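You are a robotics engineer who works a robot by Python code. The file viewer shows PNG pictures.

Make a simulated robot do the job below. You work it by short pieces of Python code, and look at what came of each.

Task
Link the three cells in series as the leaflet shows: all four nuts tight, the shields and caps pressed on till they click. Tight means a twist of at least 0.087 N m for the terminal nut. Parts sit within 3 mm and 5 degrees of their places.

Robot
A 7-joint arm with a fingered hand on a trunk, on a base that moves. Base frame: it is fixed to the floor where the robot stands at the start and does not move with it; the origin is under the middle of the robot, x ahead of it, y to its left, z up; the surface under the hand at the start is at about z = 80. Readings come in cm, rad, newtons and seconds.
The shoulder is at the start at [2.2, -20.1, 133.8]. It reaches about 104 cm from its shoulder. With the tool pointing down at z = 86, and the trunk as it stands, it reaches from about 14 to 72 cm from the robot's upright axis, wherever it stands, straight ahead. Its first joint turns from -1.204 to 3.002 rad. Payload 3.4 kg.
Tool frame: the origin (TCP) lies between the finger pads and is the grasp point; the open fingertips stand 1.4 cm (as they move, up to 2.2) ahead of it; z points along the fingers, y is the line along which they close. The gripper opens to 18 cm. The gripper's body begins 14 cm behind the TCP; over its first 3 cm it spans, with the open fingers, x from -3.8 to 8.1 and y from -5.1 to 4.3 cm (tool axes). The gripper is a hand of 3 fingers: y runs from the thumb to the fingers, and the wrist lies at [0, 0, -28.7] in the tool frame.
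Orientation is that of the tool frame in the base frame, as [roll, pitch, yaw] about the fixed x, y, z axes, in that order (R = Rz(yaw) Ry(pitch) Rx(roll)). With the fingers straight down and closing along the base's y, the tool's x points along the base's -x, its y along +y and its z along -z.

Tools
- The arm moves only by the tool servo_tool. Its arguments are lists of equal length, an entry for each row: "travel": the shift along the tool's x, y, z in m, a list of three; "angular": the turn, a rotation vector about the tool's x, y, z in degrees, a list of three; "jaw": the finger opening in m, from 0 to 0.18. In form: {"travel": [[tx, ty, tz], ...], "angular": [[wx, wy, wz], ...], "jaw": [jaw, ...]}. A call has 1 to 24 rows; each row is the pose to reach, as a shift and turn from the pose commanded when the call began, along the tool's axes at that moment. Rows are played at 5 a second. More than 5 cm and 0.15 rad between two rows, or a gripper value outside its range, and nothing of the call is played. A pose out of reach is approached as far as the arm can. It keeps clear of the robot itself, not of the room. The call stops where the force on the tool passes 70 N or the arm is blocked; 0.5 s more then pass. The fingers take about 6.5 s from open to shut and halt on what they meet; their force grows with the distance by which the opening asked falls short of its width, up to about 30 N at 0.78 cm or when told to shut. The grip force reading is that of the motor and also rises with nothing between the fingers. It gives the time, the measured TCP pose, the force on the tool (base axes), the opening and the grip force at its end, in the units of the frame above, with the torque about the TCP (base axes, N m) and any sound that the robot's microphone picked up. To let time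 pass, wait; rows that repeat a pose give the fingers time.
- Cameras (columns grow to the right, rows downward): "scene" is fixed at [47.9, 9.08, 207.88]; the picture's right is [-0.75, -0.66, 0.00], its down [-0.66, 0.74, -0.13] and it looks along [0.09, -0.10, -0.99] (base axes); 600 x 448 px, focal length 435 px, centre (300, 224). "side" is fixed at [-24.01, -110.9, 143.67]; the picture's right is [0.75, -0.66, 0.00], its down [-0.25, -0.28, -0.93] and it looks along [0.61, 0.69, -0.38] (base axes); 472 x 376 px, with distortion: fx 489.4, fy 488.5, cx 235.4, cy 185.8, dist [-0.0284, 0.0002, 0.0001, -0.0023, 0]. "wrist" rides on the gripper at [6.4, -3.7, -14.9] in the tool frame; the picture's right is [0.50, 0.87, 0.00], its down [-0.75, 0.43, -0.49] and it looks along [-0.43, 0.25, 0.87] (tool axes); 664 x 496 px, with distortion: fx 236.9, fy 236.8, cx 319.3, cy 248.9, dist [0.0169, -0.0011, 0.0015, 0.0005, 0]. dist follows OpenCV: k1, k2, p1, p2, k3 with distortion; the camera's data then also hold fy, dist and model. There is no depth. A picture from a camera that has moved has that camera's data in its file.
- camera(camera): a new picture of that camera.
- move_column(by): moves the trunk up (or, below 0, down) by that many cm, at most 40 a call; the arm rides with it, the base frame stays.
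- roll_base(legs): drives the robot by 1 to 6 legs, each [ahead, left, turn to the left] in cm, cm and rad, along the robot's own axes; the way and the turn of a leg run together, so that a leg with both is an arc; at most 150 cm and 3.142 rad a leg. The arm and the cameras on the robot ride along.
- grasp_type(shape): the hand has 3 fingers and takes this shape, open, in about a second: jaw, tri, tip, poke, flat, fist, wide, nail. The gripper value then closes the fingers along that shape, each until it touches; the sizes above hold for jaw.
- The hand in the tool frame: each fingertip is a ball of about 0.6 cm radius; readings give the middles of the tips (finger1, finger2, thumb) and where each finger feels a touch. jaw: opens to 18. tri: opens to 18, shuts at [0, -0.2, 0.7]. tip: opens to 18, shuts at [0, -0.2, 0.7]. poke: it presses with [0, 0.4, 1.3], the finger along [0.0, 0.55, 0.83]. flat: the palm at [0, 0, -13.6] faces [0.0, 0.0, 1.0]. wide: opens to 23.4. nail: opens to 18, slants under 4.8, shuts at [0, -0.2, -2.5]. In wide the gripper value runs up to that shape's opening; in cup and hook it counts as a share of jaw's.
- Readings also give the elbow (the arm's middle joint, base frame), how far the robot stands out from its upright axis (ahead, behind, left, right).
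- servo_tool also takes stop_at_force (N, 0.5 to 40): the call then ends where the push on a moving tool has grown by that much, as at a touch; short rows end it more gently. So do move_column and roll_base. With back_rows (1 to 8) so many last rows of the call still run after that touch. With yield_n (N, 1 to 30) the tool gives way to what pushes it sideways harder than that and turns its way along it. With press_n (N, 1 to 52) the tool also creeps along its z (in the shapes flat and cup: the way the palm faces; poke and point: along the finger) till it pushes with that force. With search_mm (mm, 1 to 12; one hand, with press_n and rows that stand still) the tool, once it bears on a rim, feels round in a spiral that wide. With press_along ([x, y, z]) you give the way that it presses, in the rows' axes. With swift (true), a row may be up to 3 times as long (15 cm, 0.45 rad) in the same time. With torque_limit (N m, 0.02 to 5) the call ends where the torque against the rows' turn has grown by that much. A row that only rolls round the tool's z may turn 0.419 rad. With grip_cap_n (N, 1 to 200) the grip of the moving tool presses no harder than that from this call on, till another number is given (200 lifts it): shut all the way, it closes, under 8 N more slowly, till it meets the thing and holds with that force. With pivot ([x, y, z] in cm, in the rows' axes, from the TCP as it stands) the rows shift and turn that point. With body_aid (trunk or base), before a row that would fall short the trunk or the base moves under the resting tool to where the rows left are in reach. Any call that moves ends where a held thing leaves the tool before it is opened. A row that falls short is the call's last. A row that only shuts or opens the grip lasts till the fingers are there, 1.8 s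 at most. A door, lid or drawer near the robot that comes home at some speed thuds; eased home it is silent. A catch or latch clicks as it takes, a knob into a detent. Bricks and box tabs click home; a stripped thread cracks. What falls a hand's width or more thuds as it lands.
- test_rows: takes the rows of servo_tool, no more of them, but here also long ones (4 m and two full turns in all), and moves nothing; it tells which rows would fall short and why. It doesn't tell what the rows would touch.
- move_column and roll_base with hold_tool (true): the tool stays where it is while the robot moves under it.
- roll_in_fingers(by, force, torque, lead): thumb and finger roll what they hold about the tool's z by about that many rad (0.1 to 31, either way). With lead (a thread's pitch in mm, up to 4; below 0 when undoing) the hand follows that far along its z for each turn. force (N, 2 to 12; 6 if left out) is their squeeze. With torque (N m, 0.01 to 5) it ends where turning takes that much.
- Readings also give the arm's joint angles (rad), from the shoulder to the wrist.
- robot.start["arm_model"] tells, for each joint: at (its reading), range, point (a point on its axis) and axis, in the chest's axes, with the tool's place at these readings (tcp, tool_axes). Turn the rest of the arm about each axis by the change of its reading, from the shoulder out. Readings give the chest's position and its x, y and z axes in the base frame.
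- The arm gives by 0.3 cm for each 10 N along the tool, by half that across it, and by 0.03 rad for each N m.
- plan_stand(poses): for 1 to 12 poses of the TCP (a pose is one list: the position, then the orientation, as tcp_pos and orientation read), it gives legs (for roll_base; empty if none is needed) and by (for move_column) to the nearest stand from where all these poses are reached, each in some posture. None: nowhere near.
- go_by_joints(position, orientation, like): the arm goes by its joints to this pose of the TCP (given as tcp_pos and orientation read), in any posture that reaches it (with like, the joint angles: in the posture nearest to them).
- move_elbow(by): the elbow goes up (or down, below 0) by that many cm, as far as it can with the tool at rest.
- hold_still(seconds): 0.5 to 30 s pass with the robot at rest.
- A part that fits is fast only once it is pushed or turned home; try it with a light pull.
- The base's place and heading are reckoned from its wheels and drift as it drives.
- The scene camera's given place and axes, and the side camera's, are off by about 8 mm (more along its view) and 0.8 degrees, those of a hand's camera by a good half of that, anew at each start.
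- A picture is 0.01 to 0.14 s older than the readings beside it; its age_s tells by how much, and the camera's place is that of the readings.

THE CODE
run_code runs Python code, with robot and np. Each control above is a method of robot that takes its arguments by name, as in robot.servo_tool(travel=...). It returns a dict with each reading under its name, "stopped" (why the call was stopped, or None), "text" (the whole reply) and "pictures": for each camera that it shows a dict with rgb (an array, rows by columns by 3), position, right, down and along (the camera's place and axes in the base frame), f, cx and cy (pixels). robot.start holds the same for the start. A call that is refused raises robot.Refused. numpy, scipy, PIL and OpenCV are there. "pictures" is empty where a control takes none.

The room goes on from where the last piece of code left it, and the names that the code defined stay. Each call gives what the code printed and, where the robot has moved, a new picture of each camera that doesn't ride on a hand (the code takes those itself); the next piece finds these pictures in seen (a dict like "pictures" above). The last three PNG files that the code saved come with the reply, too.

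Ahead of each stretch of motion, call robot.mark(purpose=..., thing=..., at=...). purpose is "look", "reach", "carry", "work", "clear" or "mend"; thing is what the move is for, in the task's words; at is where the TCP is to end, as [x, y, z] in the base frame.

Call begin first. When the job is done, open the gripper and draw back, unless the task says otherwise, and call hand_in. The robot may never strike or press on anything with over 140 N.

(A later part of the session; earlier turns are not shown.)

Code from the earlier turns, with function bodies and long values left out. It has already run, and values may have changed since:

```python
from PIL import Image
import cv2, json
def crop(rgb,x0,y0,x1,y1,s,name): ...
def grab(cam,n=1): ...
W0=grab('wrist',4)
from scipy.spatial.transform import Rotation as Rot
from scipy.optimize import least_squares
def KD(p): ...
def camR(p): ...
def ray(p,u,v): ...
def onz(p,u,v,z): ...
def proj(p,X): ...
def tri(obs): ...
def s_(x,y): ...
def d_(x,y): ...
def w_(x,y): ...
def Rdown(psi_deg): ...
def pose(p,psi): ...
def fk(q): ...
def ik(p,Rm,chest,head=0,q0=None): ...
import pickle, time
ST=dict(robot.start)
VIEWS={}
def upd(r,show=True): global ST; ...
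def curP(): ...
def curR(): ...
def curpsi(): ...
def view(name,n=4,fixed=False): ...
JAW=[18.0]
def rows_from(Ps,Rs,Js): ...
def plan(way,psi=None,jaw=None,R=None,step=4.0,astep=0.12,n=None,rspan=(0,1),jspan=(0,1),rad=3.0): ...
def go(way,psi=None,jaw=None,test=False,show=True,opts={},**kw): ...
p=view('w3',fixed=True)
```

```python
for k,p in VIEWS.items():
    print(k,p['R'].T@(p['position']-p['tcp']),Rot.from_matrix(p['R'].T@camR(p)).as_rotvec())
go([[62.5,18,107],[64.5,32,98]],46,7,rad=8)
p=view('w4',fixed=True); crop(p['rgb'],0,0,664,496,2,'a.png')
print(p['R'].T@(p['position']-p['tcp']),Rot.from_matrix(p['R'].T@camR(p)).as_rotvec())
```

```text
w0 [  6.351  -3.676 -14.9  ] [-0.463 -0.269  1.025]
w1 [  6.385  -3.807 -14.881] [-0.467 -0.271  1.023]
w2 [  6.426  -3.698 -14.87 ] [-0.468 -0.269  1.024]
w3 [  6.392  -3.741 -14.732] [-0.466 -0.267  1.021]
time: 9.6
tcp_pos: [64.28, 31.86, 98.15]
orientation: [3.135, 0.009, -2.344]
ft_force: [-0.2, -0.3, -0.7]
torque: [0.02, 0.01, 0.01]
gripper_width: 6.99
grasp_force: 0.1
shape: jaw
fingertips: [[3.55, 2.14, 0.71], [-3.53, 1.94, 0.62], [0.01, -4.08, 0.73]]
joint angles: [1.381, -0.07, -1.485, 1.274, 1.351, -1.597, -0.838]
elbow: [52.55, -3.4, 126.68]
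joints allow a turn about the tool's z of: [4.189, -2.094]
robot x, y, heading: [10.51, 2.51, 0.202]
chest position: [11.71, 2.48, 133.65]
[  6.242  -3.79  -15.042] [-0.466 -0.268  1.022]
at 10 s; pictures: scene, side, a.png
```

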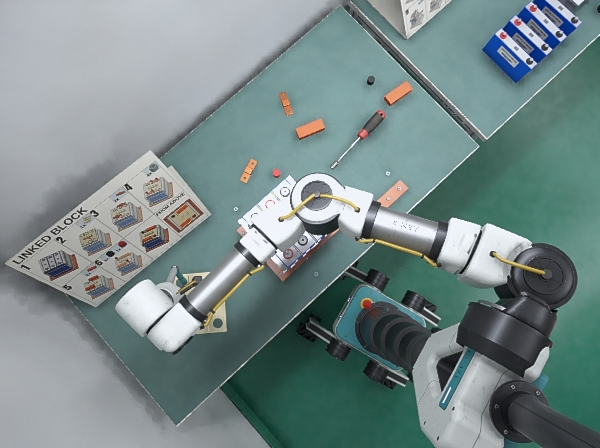

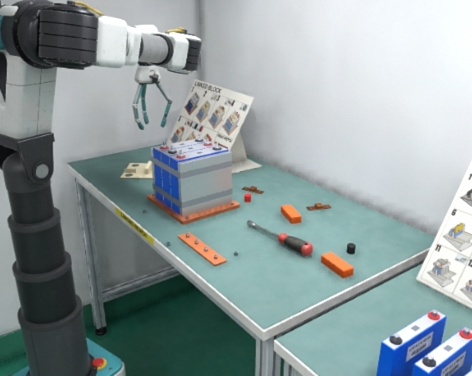

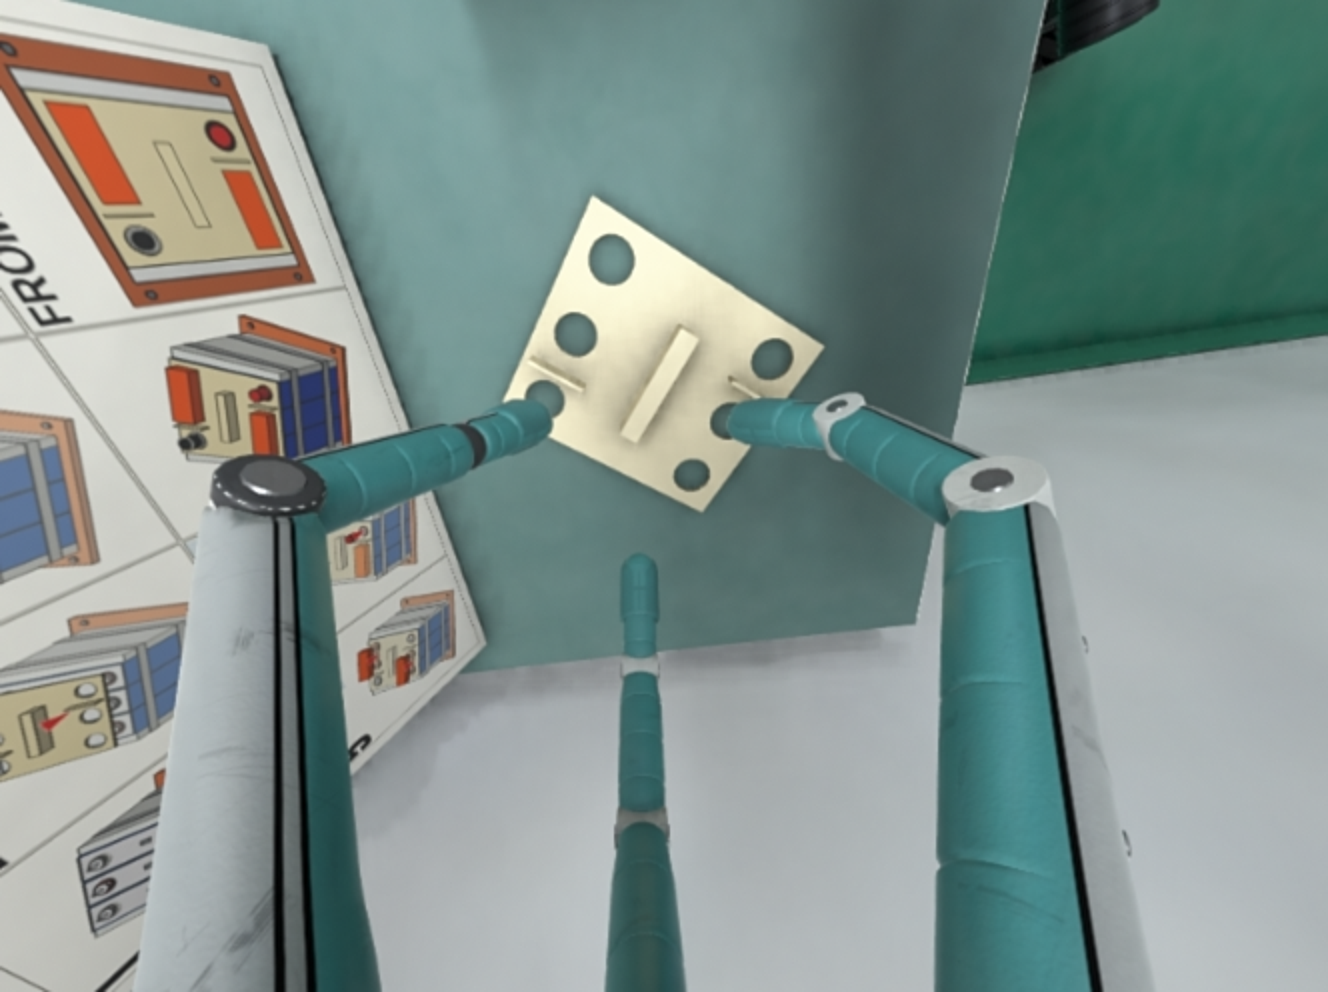

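```python
for i in range(3):
    r=robot.camera(camera='wrist'); print(r['pictures']['wrist']['position'],r['pictures']['wrist']['along'],list(r.keys()))
OBS={
'w1':dict(nutA=(842,337),nutB=(1028,366),nutD=(852,674),l2a=(594,599),l2b=(633,587),l1a=(755,650),l1b=(788,659),bfr=(811,578),sfr=(832,578),tFL=(1232,744),st1=(872,292)),
'w2':dict(nutA=(708,93),nutB=(923,203),nutC=(938,450),nutD=(688,599),l2b=(427,427),l1a=(577,545),l1b=(615,567),bfr=(648,459),sfr=(671,459),v1=(826,565),v2=(850,614),v3=(871,657),st1=(749,32),pc3=(906,730),h6=(897,717)),
'w3':dict(nutC=(839,294),l2a=(68,87),l2b=(150,94),l1a=(381,349),bfr=(473,222),v1=(625,282),v2=(660,384),v3=(687,468),h1=(694,567),h2=(677,601),h4=(795,595),h6=(756,655),pc1=(682,545),pc2=(825,585),pc3=(765,673),tFL=(927,715)),
'w4':dict(h1=(611,259),h2=(575,334),h4=(772,359),h6=(691,474),pc1=(593,196),pc2=(825,346),pc3=(703,512),tFL=(916,624))}
CAL=np.zeros(6)
def cal(p,c=None):
    c=CAL if c is None else c
    U,_,Vt=np.linalg.svd(camR(p)); R0=U@Vt; Rm=R0@Rot.from_rotvec(c[3:6]).as_matrix()
    q=dict(p); q['position']=np.array(p['position'])+R0@c[:3]; q['right'],q['down'],q['along']=Rm.T; return q
names=sorted({k for v in OBS.values() for k in v})
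X0=[]
for n in names:
    X,e=tri([(VIEWS[v],*w_(*o[n])) for v,o in OBS.items() if n in o]); X0.append(X)
def res(x):
    out=[x[:3]/0.3*0.4,x[3:6]/0.006*0.4]; X=x[6:].reshape(-1,3)
    for v,o in OBS.items():
        p=cal(VIEWS[v],x[:6]); ks=list(o)
        out.append((proj(p,X[[names.index(k) for k in ks]])-np.array([w_(*o[k]) for k in ks])).ravel())
    return np.concatenate(out)
x0=np.r_[np.zeros(6),np.ravel(X0)]; s=least_squares(res,x0)
print(np.std(res(x0)),np.std(s.fun),s.x[:6],0.4*np.sqrt(np.diag(np.linalg.inv(s.jac.T@s.jac)))[:6])
PT={n:s.x[6:].reshape(-1,3)[i] for i,n in enumerate(names)}
for i,n in enumerate(names): print(n,PT[n],X0[i])
CAL=s.x[:6].copy()
crop(VIEWS['w2']['rgb'],340,230,505,375,7,'a.png'); crop(VIEWS['w3']['rgb'],205,50,435,285,5,'b.png'); crop(VIEWS['w4']['rgb'],240,90,420,300,5,'c.png')
```

```text
[ 62.61  24.58 113.11] [ 0.122  0.486 -0.866] ['stopped', 'text', 'taken', 'pictures']
[ 62.61  24.58 113.11] [ 0.122  0.486 -0.866] ['stopped', 'text', 'taken', 'pictures']
[ 62.61  24.58 113.11] [ 0.122  0.486 -0.866] ['stopped', 'text', 'taken', 'pictures']
0.46455779222234356 0.32192674968851404 [-0.651 -0.22  -0.058 -0.     0.004  0.002] [0.253 0.282 0.294 0.003 0.002 0.002]
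bfr [ 67.995 -11.346  80.739] [ 67.773 -10.913  80.671]
h1 [65.11  25.625 80.56 ] [64.695 25.948 80.677]
h2 [68.61  29.261 80.616] [68.201 29.582 80.723]
h4 [56.209 34.145 80.489] [55.835 34.439 80.588]
h6 [63.141 41.249 80.74 ] [62.765 41.622 80.68 ]
l1a [80.721 -6.954 80.092] [80.525 -6.572 80.167]
l1b [79.3   -1.786 79.694] [79.193 -1.247 79.557]
l2a [ 88.067 -28.834  80.038] [ 87.82  -28.48   80.331]
l2b [ 83.485 -26.399  80.109] [ 83.244 -26.019  80.313]
nutA [ 48.192 -31.591  80.272] [ 48.044 -31.145  80.292]
nutB [ 38.144 -16.039  80.037] [ 38.003 -15.6    79.992]
nutC [44.385  5.029 80.577] [44.134  5.398 80.594]
nutD [75.234  7.424 79.519] [75.162  8.068 79.265]
pc1 [65.206 22.279 80.706] [64.772 22.611 80.831]
pc2 [52.725 34.148 80.513] [52.385 34.431 80.61 ]
pc3 [62.991 44.891 80.627] [62.69  45.245 80.584]
sfr [66.144 -9.773 80.789] [65.99  -9.302 80.722]
st1 [ 44.149 -32.649  79.949] [ 43.995 -32.209  79.989]
tFL [45.676 62.792 79.773] [45.462 63.029 79.666]
v1 [58.539 -4.204 98.105] [58.173 -3.785 98.154]
v2 [58.992  0.733 98.19 ] [58.645  1.164 98.211]
v3 [59.509  5.621 98.251] [59.167  6.075 98.233]
at 10 s; pictures: a.png, b.png, c.png
```

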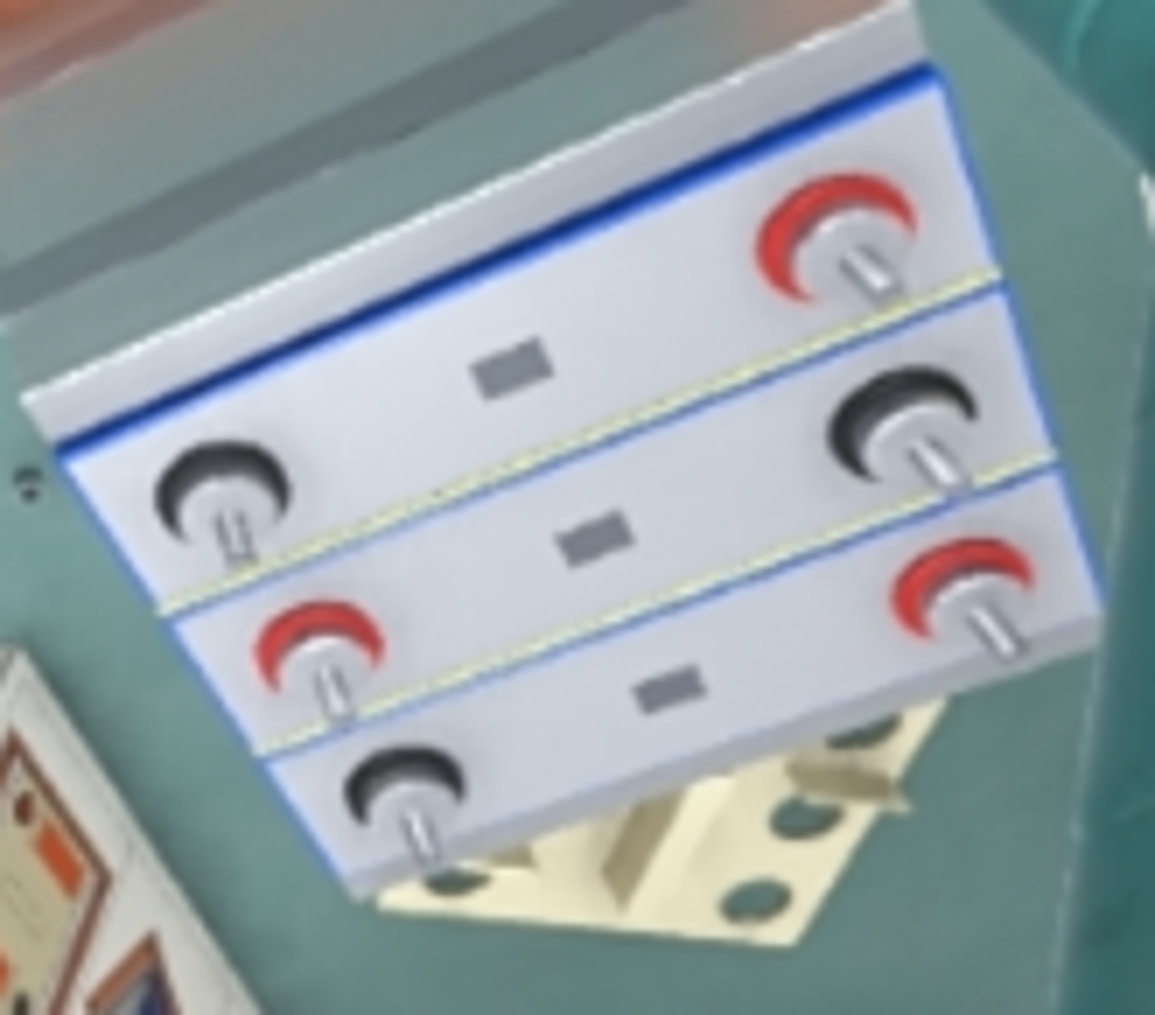

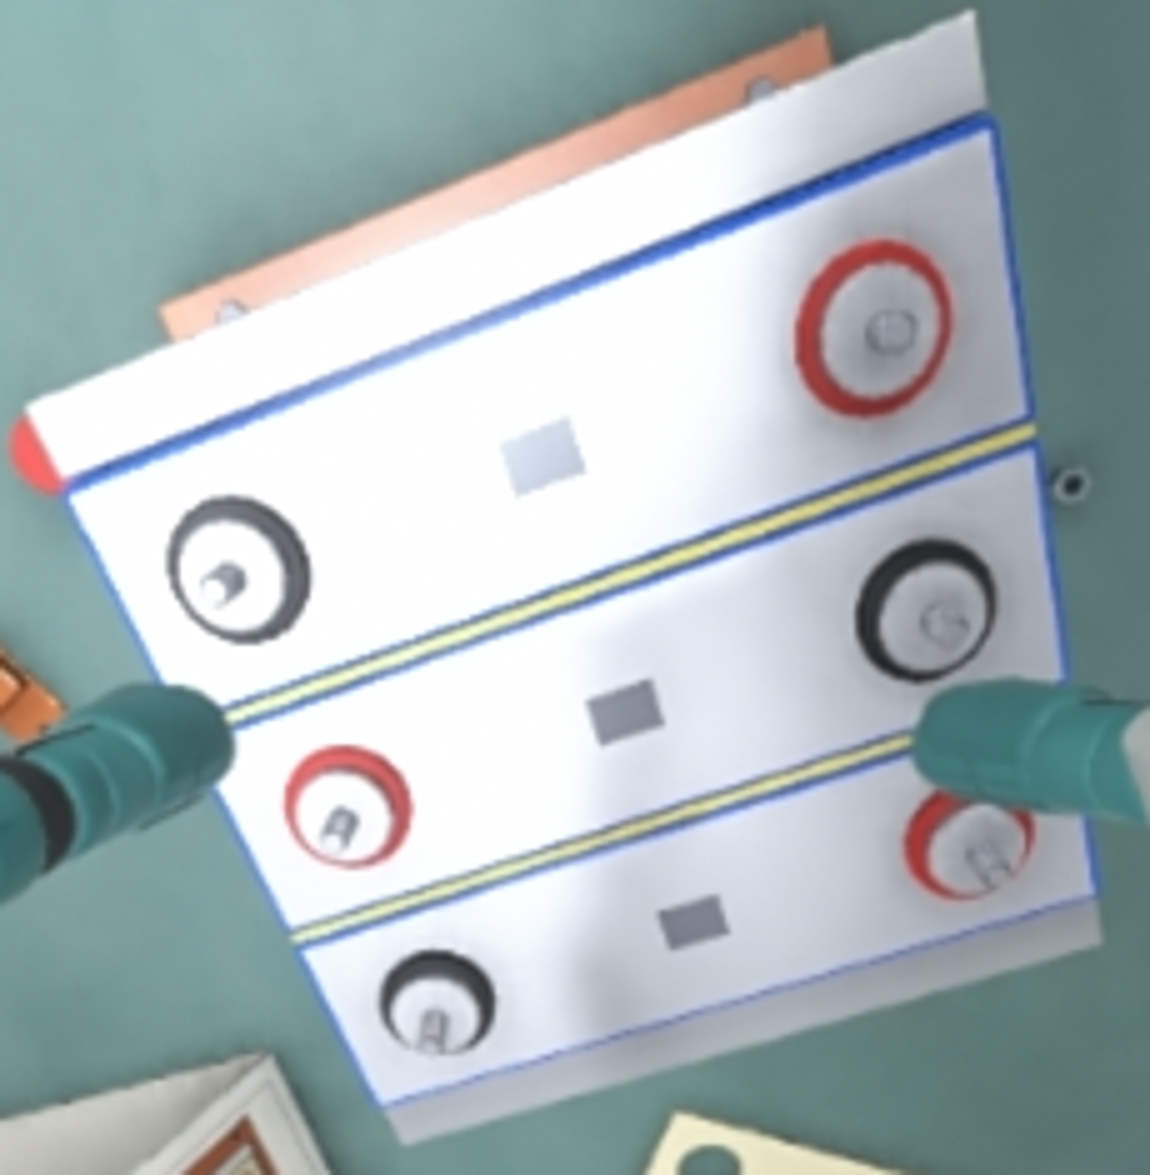

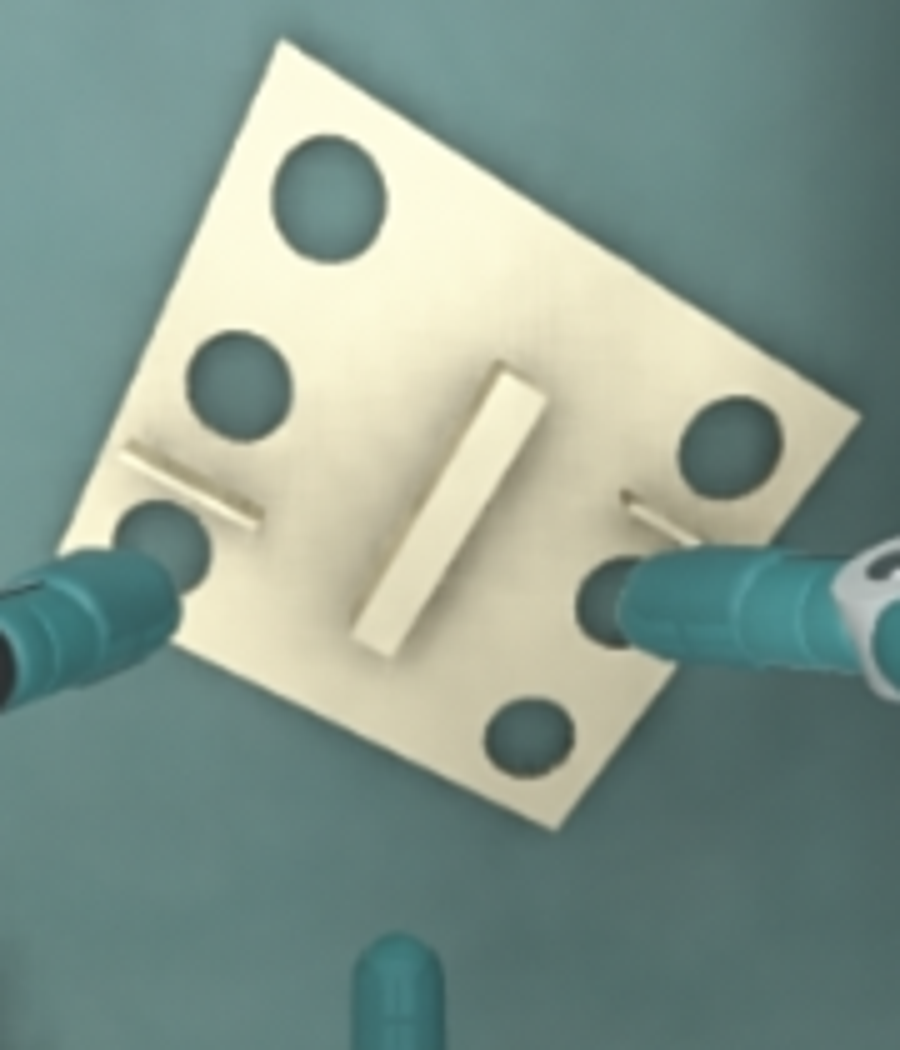

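```python
print(ST['pictures'].keys())
for c,pp in ST['pictures'].items(): print(c,pp['position'],pp['along'])
from scipy.ndimage import map_coordinates, gaussian_filter
from PIL import ImageDraw
def overlay(p,curves,box,s,name=None,pts=None,gain=1.0):
    x0,y0,x1,y1=[int(v) for v in box]
    im=Image.fromarray(np.clip(np.asarray(p['rgb'])*gain,0,255).astype(np.uint8)).crop((x0,y0,x1,y1)).resize((int((x1-x0)*s),int((y1-y0)*s)),Image.BICUBIC)
    d=ImageDraw.Draw(im)
    for c in curves:
        uv=(np.array(c)+0.5-[x0,y0])*s
        if len(uv)>1: d.line([tuple(x) for x in uv],fill=(255,0,255),width=1)
        else: d.ellipse([uv[0,0]-2,uv[0,1]-2,uv[0,0]+2,uv[0,1]+2],fill=(255,0,255))
    if pts is not None:
        for u in (np.array(pts)+0.5-[x0,y0])*s: d.ellipse([u[0]-1,u[1]-1,u[0]+1,u[1]+1],fill=(255,255,0))
    if name: im.save(name)
    return im
def sheet(ims,name,cols=3):
    w=max(i.width for i in ims);h=max(i.height for i in ims);rows=(len(ims)+cols-1)//cols
    S=Image.new('RGB',(w*cols,h*rows))
    for k,i in enumerate(ims): S.paste(i,((k%cols)*w,(k//cols)*h))
    S.save(name)
# nominal mount
Rmount=Rot.from_matrix([v['R'].T@camR(v) for v in VIEWS.values()]).mean().as_matrix(); print(Rmount.T)
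tm=np.mean([v['R'].T@(v['position']-v['tcp']) for v in VIEWS.values()],axis=0); print(tm)
def toolcam(p,c=None):
    q=dict(p); q['position']=tm; q['right'],q['down'],q['along']=Rmount.T; return cal(q,c)
def sphere_outline(p,C,r,n=48):
    d=C-p['position'];L=np.linalg.norm(d);d=d/L; a=np.array(p['right'])-d*(d@p['right']);a/=np.linalg.norm(a);b=np.cross(d,a)
    t=np.linspace(0,2*np.pi,n+1); return C-d*r*r/L+r*np.sqrt(1-r*r/L/L)*(np.outer(np.cos(t),a)+np.outer(np.sin(t),b))
ims=[]
for k in ['w1','w2','w3','w4']:
    p=toolcam(VIEWS[k],np.zeros(6))
    for C in p['tips']:
        u=proj(p,C)[0]; ims.append(overlay(p,[proj(p,sphere_outline(p,C,0.65))],(u[0]-25,u[1]-20,u[0]+25,u[1]+20),8))
sheet(ims,'a.png')
```

```text
dict_keys([])
[[ 0.5    0.866 -0.   ]
 [-0.754  0.435 -0.492]
 [-0.426  0.246  0.871]]
[  6.359  -3.742 -14.885]
at 10 s; pictures: a.png
```

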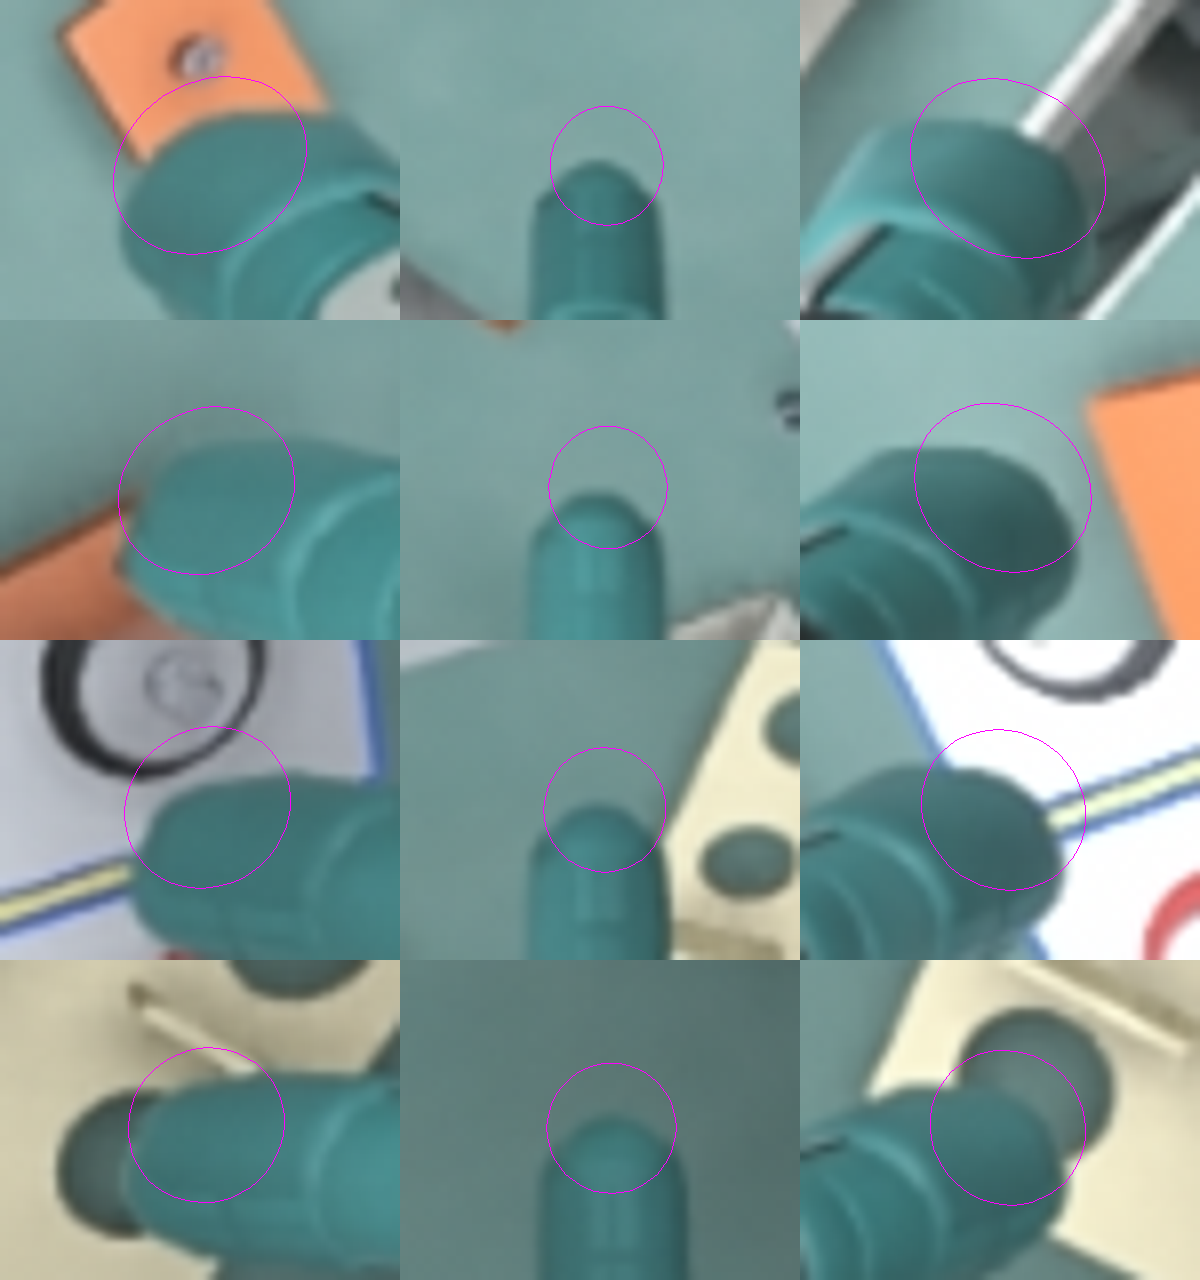

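```python
def frame(cx,cy,yaw): 
    c,s=np.cos(yaw),np.sin(yaw); M=np.array([[c,-s,0],[s,c,0],[0,0,1.]]); o=np.array([cx,cy,0.])
    return lambda X:np.asarray(X,float)@M.T+o
def seg(a,b,n,m=0.12):
    a=np.array(a,float);b=np.array(b,float);t=np.linspace(m,1-m,n)[:,None]; d=(b-a)/np.linalg.norm(b-a); return a+(b-a)*t,np.tile(d,(n,1))
def circ(c,r,n,cam=None,znear=None,zfar=None):
    t=np.arange(n)*2*np.pi/n; N=np.c_[np.cos(t),np.sin(t),0*t]; X=np.array(c,float)+r*N
    if cam is not None:
        near=((cam-X)*N).sum(1)>0; X[:,2]=np.where(near,znear,zfar)
    return X,np.c_[-np.sin(t),np.cos(t),0*t]
def poly(C,n,cam=None,zlow=None,m=0.12):   # ccw outline; near sides use the lower edge
    out=[]
    for i in range(len(C)):
        a=np.array(C[i],float);b=np.array(C[(i+1)%len(C)],float);d=b-a;N=np.array([d[1],-d[0],0])
        if cam is not None and (cam-a)@N>0: a[2]=zlow;b[2]=zlow
        out.append(seg(a,b,n,m))
    return out
def rect(F,cx,cy,a,b,z): return F([[cx+a,cy-b,z],[cx+a,cy+b,z],[cx-a,cy+b,z],[cx-a,cy-b,z]])
def cat(L): return np.concatenate([l[0] for l in L]),np.concatenate([l[1] for l in L])
PR=dict(zT=80.0,bx=59.0,by=0.75,byaw=np.radians(-6.3),bz=98.2,pitch=5.0,half=6.15,vent=0.6,rr=1.3,hr=0.4,rd=1.0,hd=0.8,
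        px=64.1,py=33.5,pyaw=np.radians(-44),pt=0.25,pa=8.7,pb=7.4,ph=1.4)
for i in range(6): PR['c%d'%i]=0.
PR['c1']=-0.4
def terms(P=None):
    P=P or PR; F=frame(P['bx'],P['by'],P['byaw'])
    return {a+b:F([sx*P['half'],sy*P['pitch'],P['bz']]) for a,sx in(('n',-1),('f',1)) for b,sy in(('r',-1),('m',0),('l',1))}
def m_vents(P,cam):
    F=frame(P['bx'],P['by'],P['byaw']);L=[]
    for k in(-1,0,1): L+=poly(rect(F,0,k*P['pitch'],P['vent'],P['vent'],P['bz']),3,m=0.3)
    return cat(L)
def m_rings(P,cam): return cat([circ(c,P['rr'],24,cam,P['bz'],P['bz']+P['hr']) for c in terms(P).values()])
def m_discs(P,cam): return cat([circ(c,P['rd'],24,cam,P['bz']+P['hr'],P['bz']+P['hd']) for c in terms(P).values()])
def m_plate(P,cam):
    F=frame(P['px'],P['py'],P['pyaw']);z=P['zT']+P['pt'];L=poly(rect(F,0,0,P['pa'],P['pb'],z),14,m=0.05)
    for sx in(-1,1):
        for sy in(-1,0,1): L.append(circ(F([sx*P['half'],sy*P['pitch'],z]),P['ph'],16))
    return cat(L)
def calv(P): return np.array([P['c%d'%i] for i in range(6)])
def vcam(name,P=None):
    P=P or PR; return cal(VIEWS[name],calv(P)+np.array([P.get(name+'_%d'%i,0.) for i in range(6)]))
def fingermask(p):
    if 'fm' in p: return p['fm']
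    a=cv2.GaussianBlur(p['rgb'].astype(np.float32),(0,0),1.0); m=((a[...,0]<0.70*a[...,1])&(a[...,2]>0.88*a[...,1])&(a[...,2]<1.2*a[...,1])).astype(np.uint8)
    m=cv2.morphologyEx(m,cv2.MORPH_OPEN,np.ones((5,5),np.uint8)); m=cv2.dilate(m,np.ones((9,9),np.uint8)); p['fm']=m>0; return p['fm']
def fastproj(p,X):
    Xc=(X-p['position'])@camR(p); z=np.maximum(Xc[:,2],1e-3); x=Xc[:,0]/z;y=Xc[:,1]/z;r2=x*x+y*y;k1,k2,p1,p2,_=p.get('dist',np.zeros(5));r2c=np.minimum(r2,6)
    f=1+k1*r2c+k2*r2c*r2c
    return np.c_[p['f']*(x*f+2*p1*x*y+p2*(r2+2*x*x))+p['cx'],p.get('fy',p['f'])*(y*f+p1*(r2+2*y*y)+2*p2*x*y)+p['cy']]
def findedges(p,X,T,rng,thr=8,mask=True):
    u=fastproj(p,X);t=fastproj(p,X+0.01*T)-u;t/=np.linalg.norm(t,axis=1)[:,None]+1e-12;n=np.c_[t[:,1],-t[:,0]]
    s=np.arange(-rng-1,rng+1.01,0.25);G=u[:,None,:]+s[None,:,None]*n[:,None,:]
    if 'sp' not in VIEWS.get(p.get('name'),p): pass
    img=p['rgb']; prof=0
    for o in(-0.7,0,0.7):
        GG=G+o*t[:,None,:]; prof=prof+cv2.remap(img.astype(np.float32),GG[...,0].astype(np.float32),GG[...,1].astype(np.float32),cv2.INTER_CUBIC)/3
    g=np.linalg.norm(prof[:,4:]-prof[:,:-4],axis=2);sg=s[2:-2]
    pk=np.zeros_like(g,bool);pk[:,1:-1]=(g[:,1:-1]>=g[:,:-2])&(g[:,1:-1]>=g[:,2:])
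    sc=g*pk*np.exp(-0.5*(sg/(rng*0.9))**2);i=np.clip(sc.argmax(1),3,g.shape[1]-4);r=np.arange(len(u))
    a,b,c=g[r,i-2],g[r,i],g[r,i+2];d=np.clip(0.5*(a-c)/(a-2*b+c-1e-9),-1,1)*0.5
    e=u+(sg[i]+d)[:,None]*n;h,w=img.shape[:2]
    ok=(b>thr)&(sc.max(1)>0)&(abs(sg[i])<rng)&(u[:,0]>4)&(u[:,0]<w-5)&(u[:,1]>4)&(u[:,1]<h-5)
    if mask: ok&=~fingermask(p)[np.clip(u[:,1].round().astype(int),0,h-1),np.clip(u[:,0].round().astype(int),0,w-1)]
    return e,n,ok
def fit(items,free,rngs=(4,2.5,1.5),priors={},extra=None,P=None,sig=0.35,verbose=True,thr=8):
    P=PR if P is None else P
    for v,_ in items: fingermask(VIEWS[v])
    for rng in rngs:
        D=[]
        for v,m in items:
            p=vcam(v,P);X,T=m(P,p['position']);e,n,ok=findedges(p,X,T,rng,thr);D.append((v,m,p['position'].copy(),e[ok],n[ok],ok))
        def raw(x):
            Q=dict(P);Q.update(zip(free,x));cams={v:vcam(v,Q) for v in {d[0] for d in D}}
            return Q,[((fastproj(cams[v],m(Q,c)[0][ok])-e)*n).sum(1) for v,m,c,e,n,ok in D]
        def f(x):
            Q,r=raw(x);r=np.concatenate(r)/sig;k=max(1.2,rng/2);r=np.sign(r)*k*np.sqrt(np.log1p((r/k)**2))
            pr=[(Q[k]-m)/s for k,(m,s) in priors.items() if k in free]
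            return np.r_[r,pr,extra(Q) if extra else []]
        s=least_squares(f,[P.get(k,0.) for k in free],x_scale='jac',max_nfev=25);P.update(zip(free,map(float,s.x)))
    sd=np.sqrt(np.diag(np.linalg.pinv(s.jac.T@s.jac)))
    if verbose:
        print(' '.join('%s=%.3f(%.3f)'%(k,P[k],d) for k,d in zip(free,sd)))
        print([(d[0],d[1].__name__,len(r),round(float(np.median(abs(r))),2) if len(r) else None) for d,r in zip(D,raw(s.x)[1])])
    return D
def showfit(v,models,name=None,s=None,box=None,P=None,gain=1.0,size=1100):
    P=P or PR;p=vcam(v,P);X,T=cat([m(P,p['position']) for m in models]);u=fastproj(p,X);t=fastproj(p,X+0.01*T)-u;t/=np.linalg.norm(t,axis=1)[:,None]
    if box is None: box=(max(0,u[:,0].min()-10),max(0,u[:,1].min()-10),min(664,u[:,0].max()+10),min(496,u[:,1].max()+10))
    s=s or max(1,int(size/max(box[2]-box[0],box[3]-box[1])))
    return overlay(p,[[a-0.6*b,a+0.6*b] for a,b in zip(u,t)],box,s,name,gain=gain)
TIPOBS=[(VIEWS[k]['tips'],proj(toolcam(VIEWS[k],np.zeros(6)),VIEWS[k]['tips'])+[-1,5.8]) for k in('w1','w4')]
def tipres(Q): return np.concatenate([(proj(toolcam(VIEWS['w1'],calv(Q)),a)-b).ravel()/1.5 for a,b in TIPOBS])
PRI={**{'c%d'%i:(0,0.4) for i in range(3)},**{'c%d'%i:(0,0.007) for i in range(3,6)}}
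def vpars(vs,sp=0.05,sr=0.0015):
    L=[]
    for v in vs:
        for i in range(6): L.append(v+'_%d'%i); PRI[v+'_%d'%i]=(0,sp if i<3 else sr)
    return L
CAL=calv(PR)
v=[tri([(vcam(k),*w_(*OBS[k][n])) for k in OBS if n in OBS[k]])[0] for n in('v2','h1','h6')];print(v)
PR.update(bx=v[0][0],by=v[0][1],bz=v[0][2],px=(v[1][0]+v[2][0])/2,py=(v[1][1]+v[2][1])/2,zT=v[1][2]-0.25)
items=[('w2',m_vents),('w3',m_vents),('w3',m_rings),('w3',m_plate),('w4',m_plate)]
fit(items,['bx','by','byaw','bz','pitch','half','vent','rr','px','py','pyaw','zT','pa','pb','ph'],rngs=(3,2))
showfit('w3',[m_vents,m_rings,m_discs],'a.png');showfit('w2',[m_vents,m_rings,m_discs],'b.png');showfit('w4',[m_plate],'c.png')
```

```text
[array([58.466,  0.834, 98.062]), array([64.578, 25.618, 80.491]), array([62.617, 41.279, 80.51 ])]
bx=58.505(0.004) by=0.949(0.008) byaw=-0.102(0.001) bz=97.784(0.023) pitch=5.005(0.006) half=6.096(0.006) vent=0.687(0.007) rr=1.300(0.003) px=63.653(0.006) py=33.533(0.010) pyaw=-0.761(0.001) zT=80.317(0.020) pa=8.612(0.011) pb=7.436(0.010) ph=1.392(0.005)
[('w2', 'm_vents', 36, 0.21), ('w3', 'm_vents', 33, 0.39), ('w3', 'm_rings', 134, 0.11), ('w3', 'm_plate', 132, 0.12), ('w4', 'm_plate', 127, 0.09)]
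at 10 s; pictures: a.png, b.png, c.png
```

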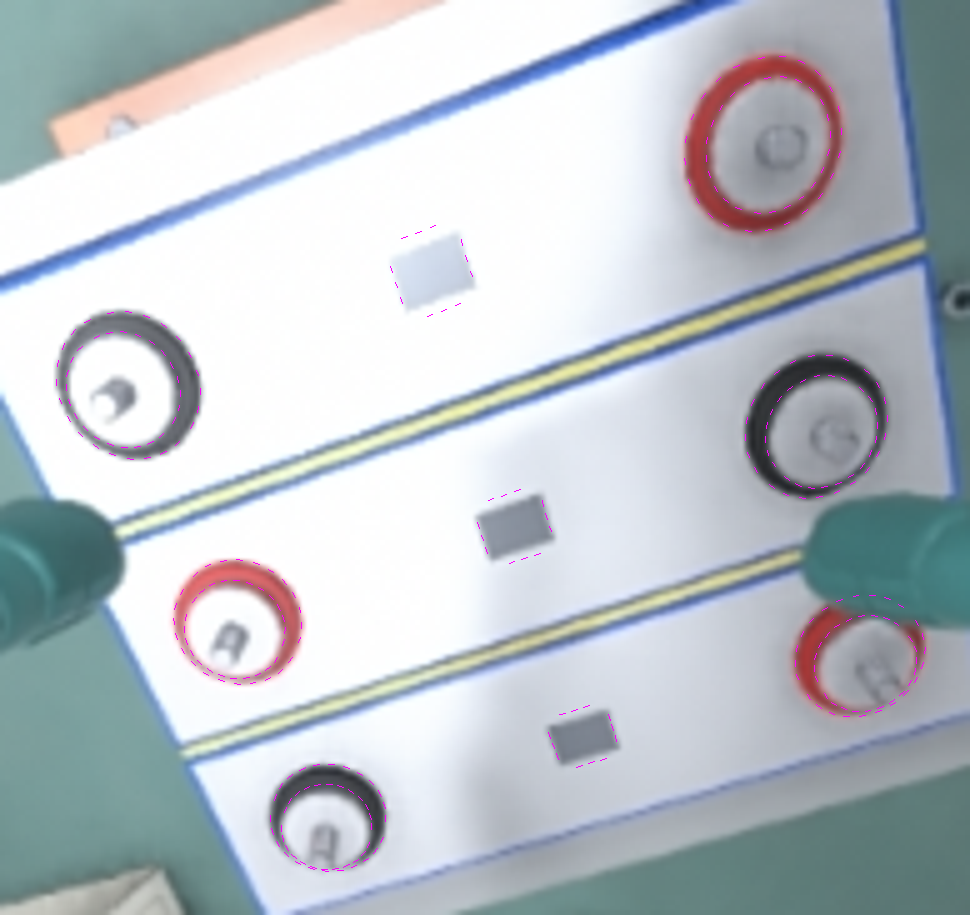

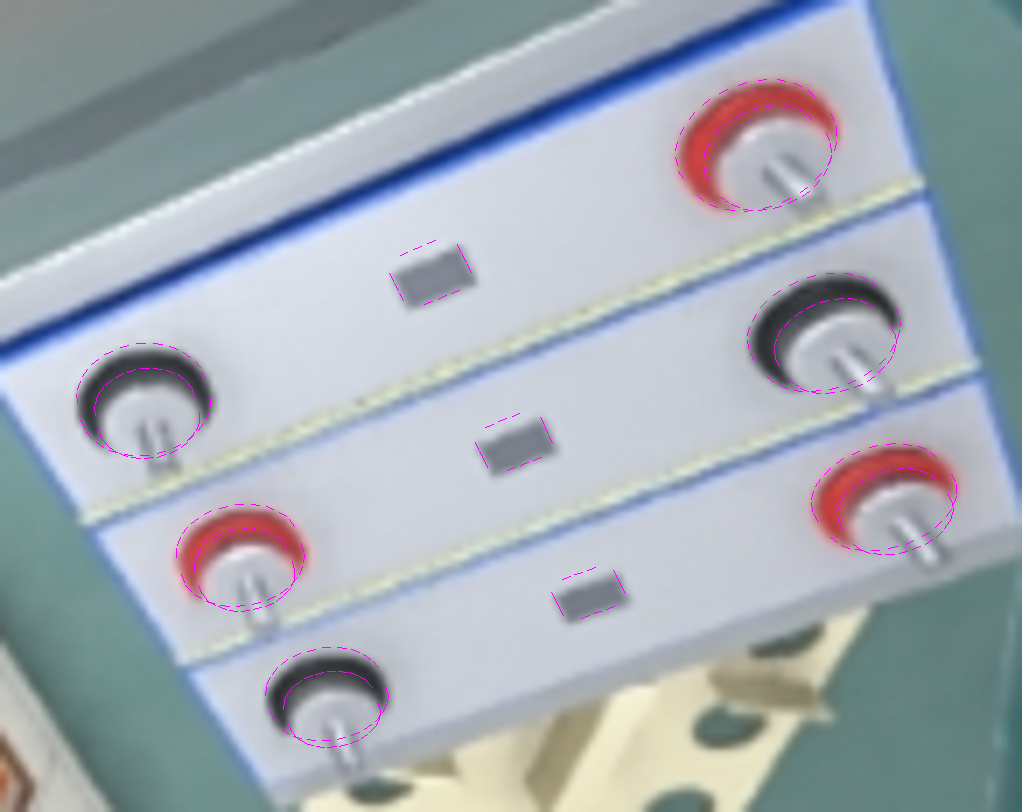

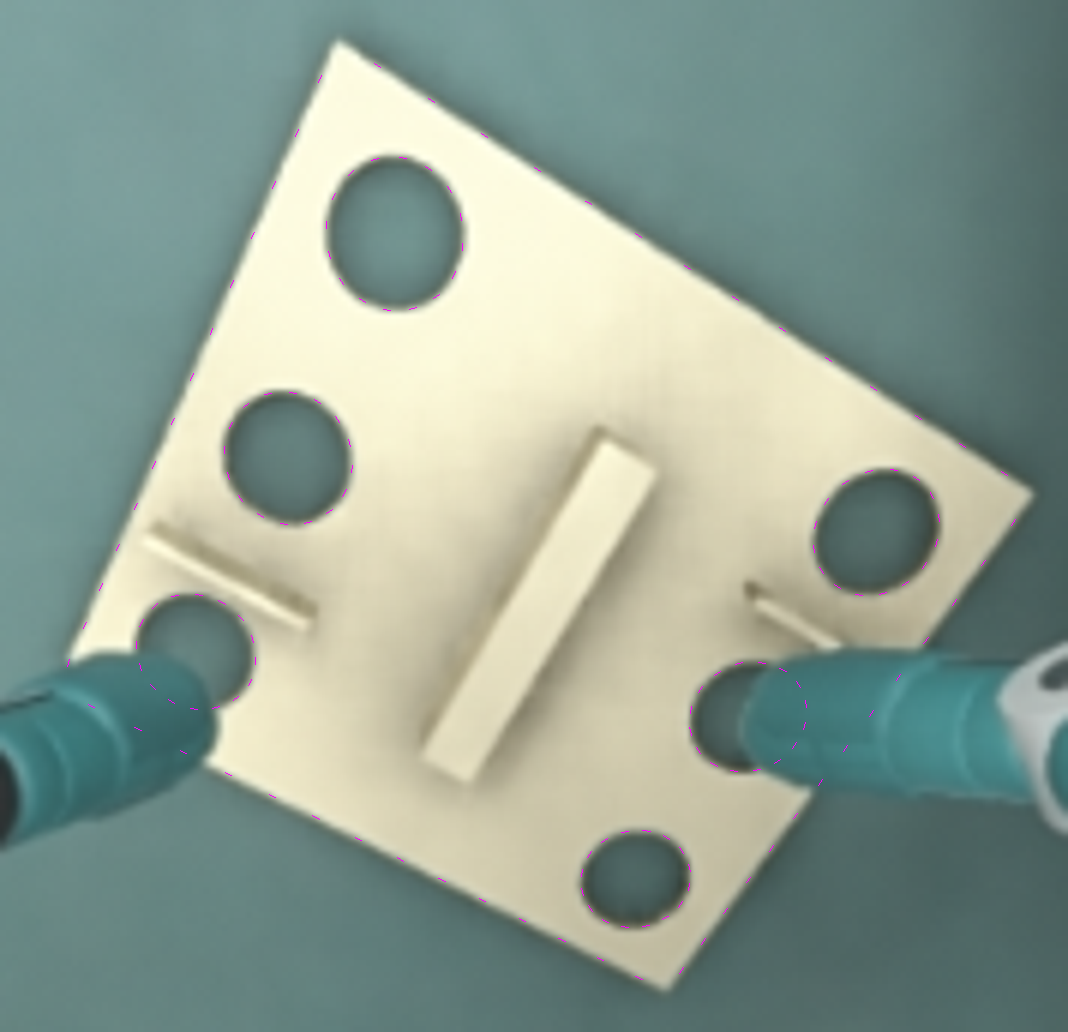

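```python
PR['vent2']=0.56;PR['vent']=0.7
def m_vents(P,cam):
    F=frame(P['bx'],P['by'],P['byaw']);L=[]
    for k in(-1,0,1): L+=poly(rect(F,0,k*P['pitch'],P['vent'],P['vent2'],P['bz']),3,m=0.3)
    return cat(L)
def nearonly(XT,cam,lim=0.0):
    X,T=XT;N=np.c_[T[:,1],-T[:,0],0*T[:,0]];d=cam-X;d[:,2]=0;d/=np.linalg.norm(d,axis=1)[:,None];return X,T
def arc(c,r,n,a0,a1):
    t=np.linspace(a0,a1,n);return np.array(c,float)+r*np.c_[np.cos(t),np.sin(t),0*t],np.c_[-np.sin(t),np.cos(t),0*t]
def m_rings_near(P,cam):
    L=[]
    for c in terms(P).values():
        a=np.arctan2(*(cam-c)[1::-1]);L.append(arc(c,P['rr'],12,a-1.5,a+1.5));L.append(arc(c+[0,0,P['hr']],P['rd'],10,a-1.4,a+1.4))
    return cat(L)
OBS2={v:{k:w_(*u) for k,u in o.items() if k[0] not in 'vhp'} for v,o in OBS.items()}
def ptres(Q):
    out=[];cams={v:vcam(v,Q) for v in OBS2}
    for n in sorted({k for o in OBS2.values() for k in o}):
        ob=[(cams[v],*o[n]) for v,o in OBS2.items() if n in o];X=tri(ob)[0]
        for p,u,v in ob: out+=list((fastproj(p,X[None])[0]-[u,v])/0.35)
        if n.startswith('nut'): out.append((X[2]-Q['zT']-0.4)/0.3)
        if n[0]=='l': out.append((X[2]-Q['zT']-0.15)/0.3)
    return out
items=[('w2',m_vents),('w2',m_rings_near),('w3',m_vents),('w3',m_rings),('w3',m_discs),('w3',m_plate),('w4',m_plate)]
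CP=['c%d'%i for i in range(6)]
PRI.update(pitch=(5.0,0.02),half=(6.1,0.03))
t0=time.time()
fit(items,CP+vpars(['w1','w2','w3','w4'])+['bx','by','byaw','bz','pitch','half','vent','vent2','rr','hr','rd','hd','px','py','pyaw','zT','pa','pb','ph'],rngs=(2.5,1.5),priors=PRI,extra=lambda Q:np.r_[tipres(Q),ptres(Q)])
print(time.time()-t0)
print(terms())
# handle top corners
def c5(x,y): return (240+x/5-0.5,90+y/5-0.5)
for z in (82,82.5,83):
    Hh=np.array([onz(vcam('w4'),*c5(*u),z) for u in[(504,369),(548,395),(390,660),(351,636)]]);print(z,Hh.mean(0),np.linalg.norm(Hh[0]-Hh[1]),np.linalg.norm(Hh[1]-Hh[2]))
showfit('w3',[m_plate],'a.png');showfit('w2',[m_vents,m_rings,m_discs],'b.png')
```

```text
c0=-0.056(0.048) c1=-0.312(0.050) c2=0.060(0.092) c3=0.006(0.001) c4=0.006(0.001) c5=0.004(0.002) w1_0=0.037(0.046) w1_1=0.016(0.047) w1_2=-0.026(0.046) w1_3=-0.001(0.001) w1_4=0.002(0.001) w1_5=0.001(0.001) w2_0=-0.041(0.040) w2_1=-0.050(0.041) w2_2=0.078(0.037) w2_3=0.001(0.001) w2_4=-0.001(0.001) w2_5=-0.001(0.001) w3_0=-0.018(0.037) w3_1=0.048(0.038) w3_2=-0.095(0.035) w3_3=-0.000(0.001) w3_4=-0.001(0.001) w3_5=0.000(0.001) w4_0=0.023(0.046) w4_1=-0.017(0.045) w4_2=0.042(0.045) w4_3=0.000(0.001) w4_4=0.000(0.001) w4_5=-0.000(0.001) bx=58.413(0.055) by=0.966(0.061) byaw=-0.104(0.002) bz=97.753(0.104) pitch=5.002(0.008) half=6.099(0.009) vent=0.691(0.007) vent2=0.489(0.010) rr=1.284(0.004) hr=0.605(0.017) rd=0.943(0.005) hd=1.016(0.028) px=63.419(0.077) py=33.498(0.084) pyaw=-0.762(0.002) zT=80.283(0.112) pa=8.605(0.016) pb=7.410(0.015) ph=1.390(0.005)
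[('w2', 'm_vents', 36, 0.06), ('w2', 'm_rings_near', 132, 0.13), ('w3', 'm_vents', 36, 0.21), ('w3', 'm_rings', 134, 0.2), ('w3', 'm_discs', 138, 0.28), ('w3', 'm_plate', 131, 0.06), ('w4', 'm_plate', 127, 0.06)]
4.507981538772583
{'nr': array([51.828, -3.376, 97.753]), 'nm': array([52.347,  1.599, 97.753]), 'nl': array([52.866,  6.574, 97.753]), 'fr': array([63.96 , -4.642, 97.753]), 'fm': array([64.479,  0.333, 97.753]), 'fl': array([64.999,  5.308, 97.753])}
82 [63.433 33.671 82.   ] 1.2951865871958592 8.216787322972113
82.5 [63.419 33.52  82.5  ] 1.274199709657482 8.08364456886169
83 [63.405 33.369 83.   ] 1.2532128321191023 7.95050181475129
at 10 s; pictures: a.png, b.png
```

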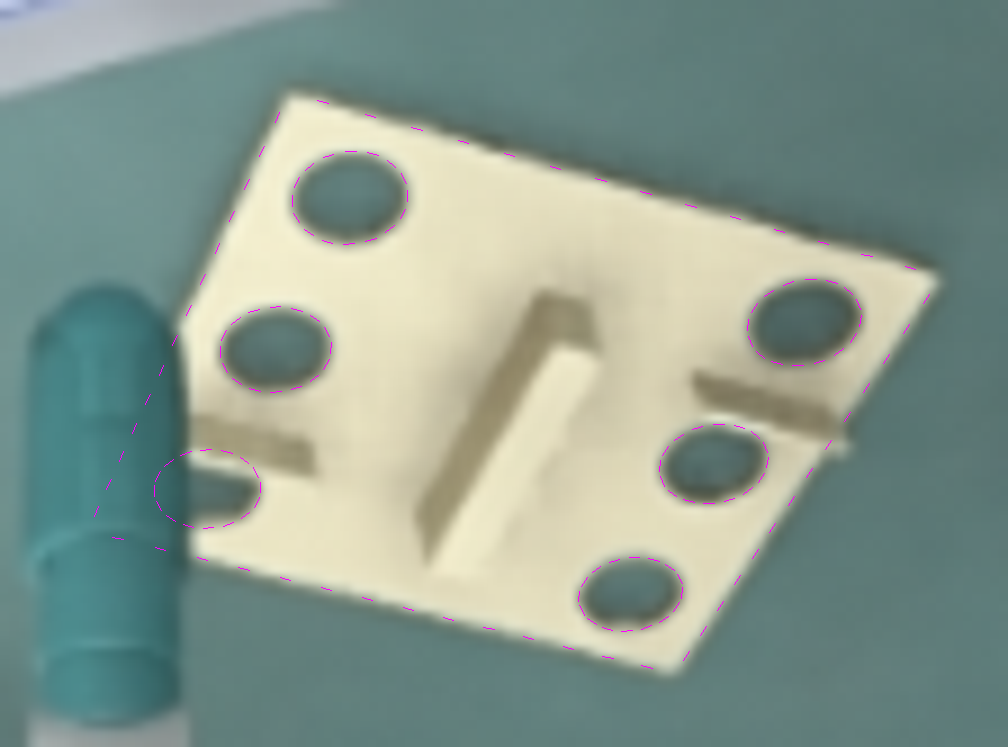

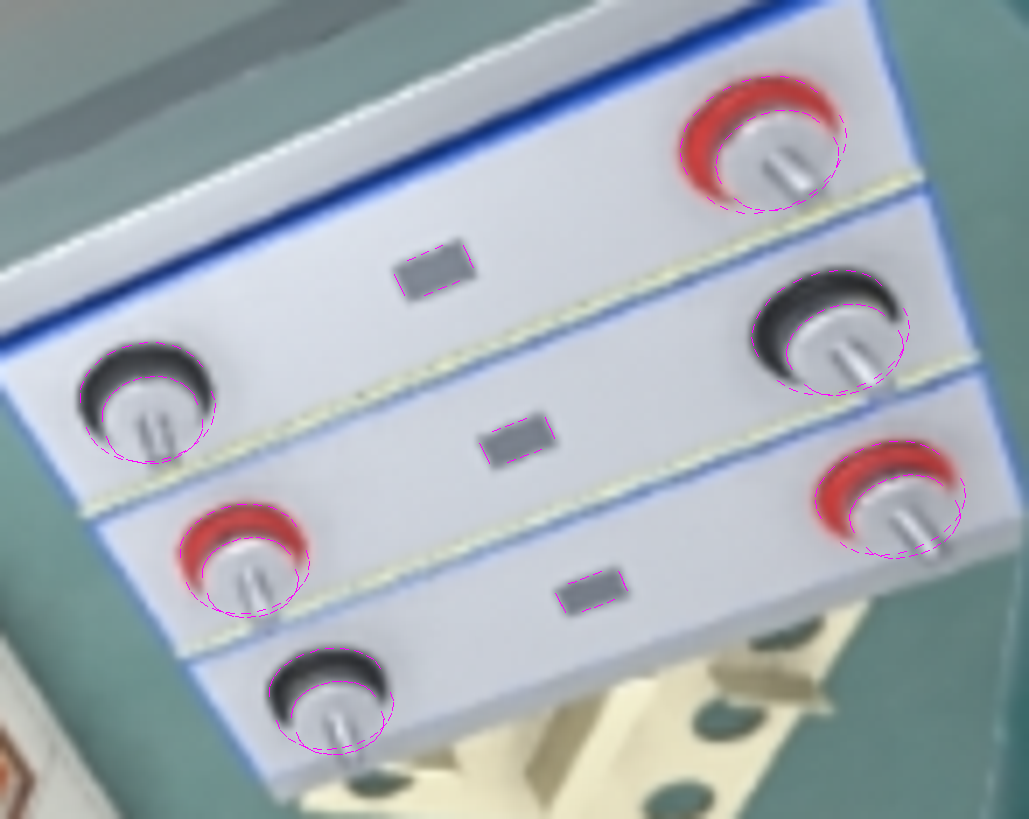

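```python
psi=np.degrees(PR['pyaw'])+90
tgt=np.array([PR['px'],PR['py'],82.3])+Rdown(psi).apply([0,0.4,0]);print(psi,tgt)
go([tgt+[0,0,5],tgt],psi,4.0,test=True)
robot.mark(purpose='reach',thing='cover plate',at=list(tgt))
go([tgt+[0,0,6],tgt],psi,4.0,step=2.5,rspan=(0,0.6))
p=view('w5',fixed=True); crop(p['rgb'],0,0,664,496,2,'a.png'); showfit('w5',[m_plate],'b.png')
```

```text
46.34715060543658 [63.13  33.775 82.3  ]
6 rows: every row is in reach
fingertips at the last pose, as now bent (base frame): [[59.2, 32.5, 81.7], [64.2, 37.7, 81.6], [66.1, 30.9, 81.7]]
time: 12.0
tcp_pos: [62.89, 33.69, 82.37]
orientation: [3.14, -0.007, -2.324]
ft_force: [-0.7, 0.4, 0.2]
torque: [0.0, -0.01, 0.02]
gripper_width: 4.05
grasp_force: 0.1
shape: jaw
fingertips: [[2.3, 1.29, 0.65], [-2.36, 1.42, 0.73], [-0.02, -2.61, 0.71]]
joint angles: [1.176, -0.211, -1.628, 0.963, 1.23, -1.381, -0.965]
elbow: [47.98, 1.21, 119.31]
joints allow a turn about the tool's z of: [4.189, -1.92]
robot x, y, heading: [10.51, 2.51, 0.202]
chest position: [11.59, 2.33, 133.81]
at 12 s; pictures: scene, side, a.png, b.png
```

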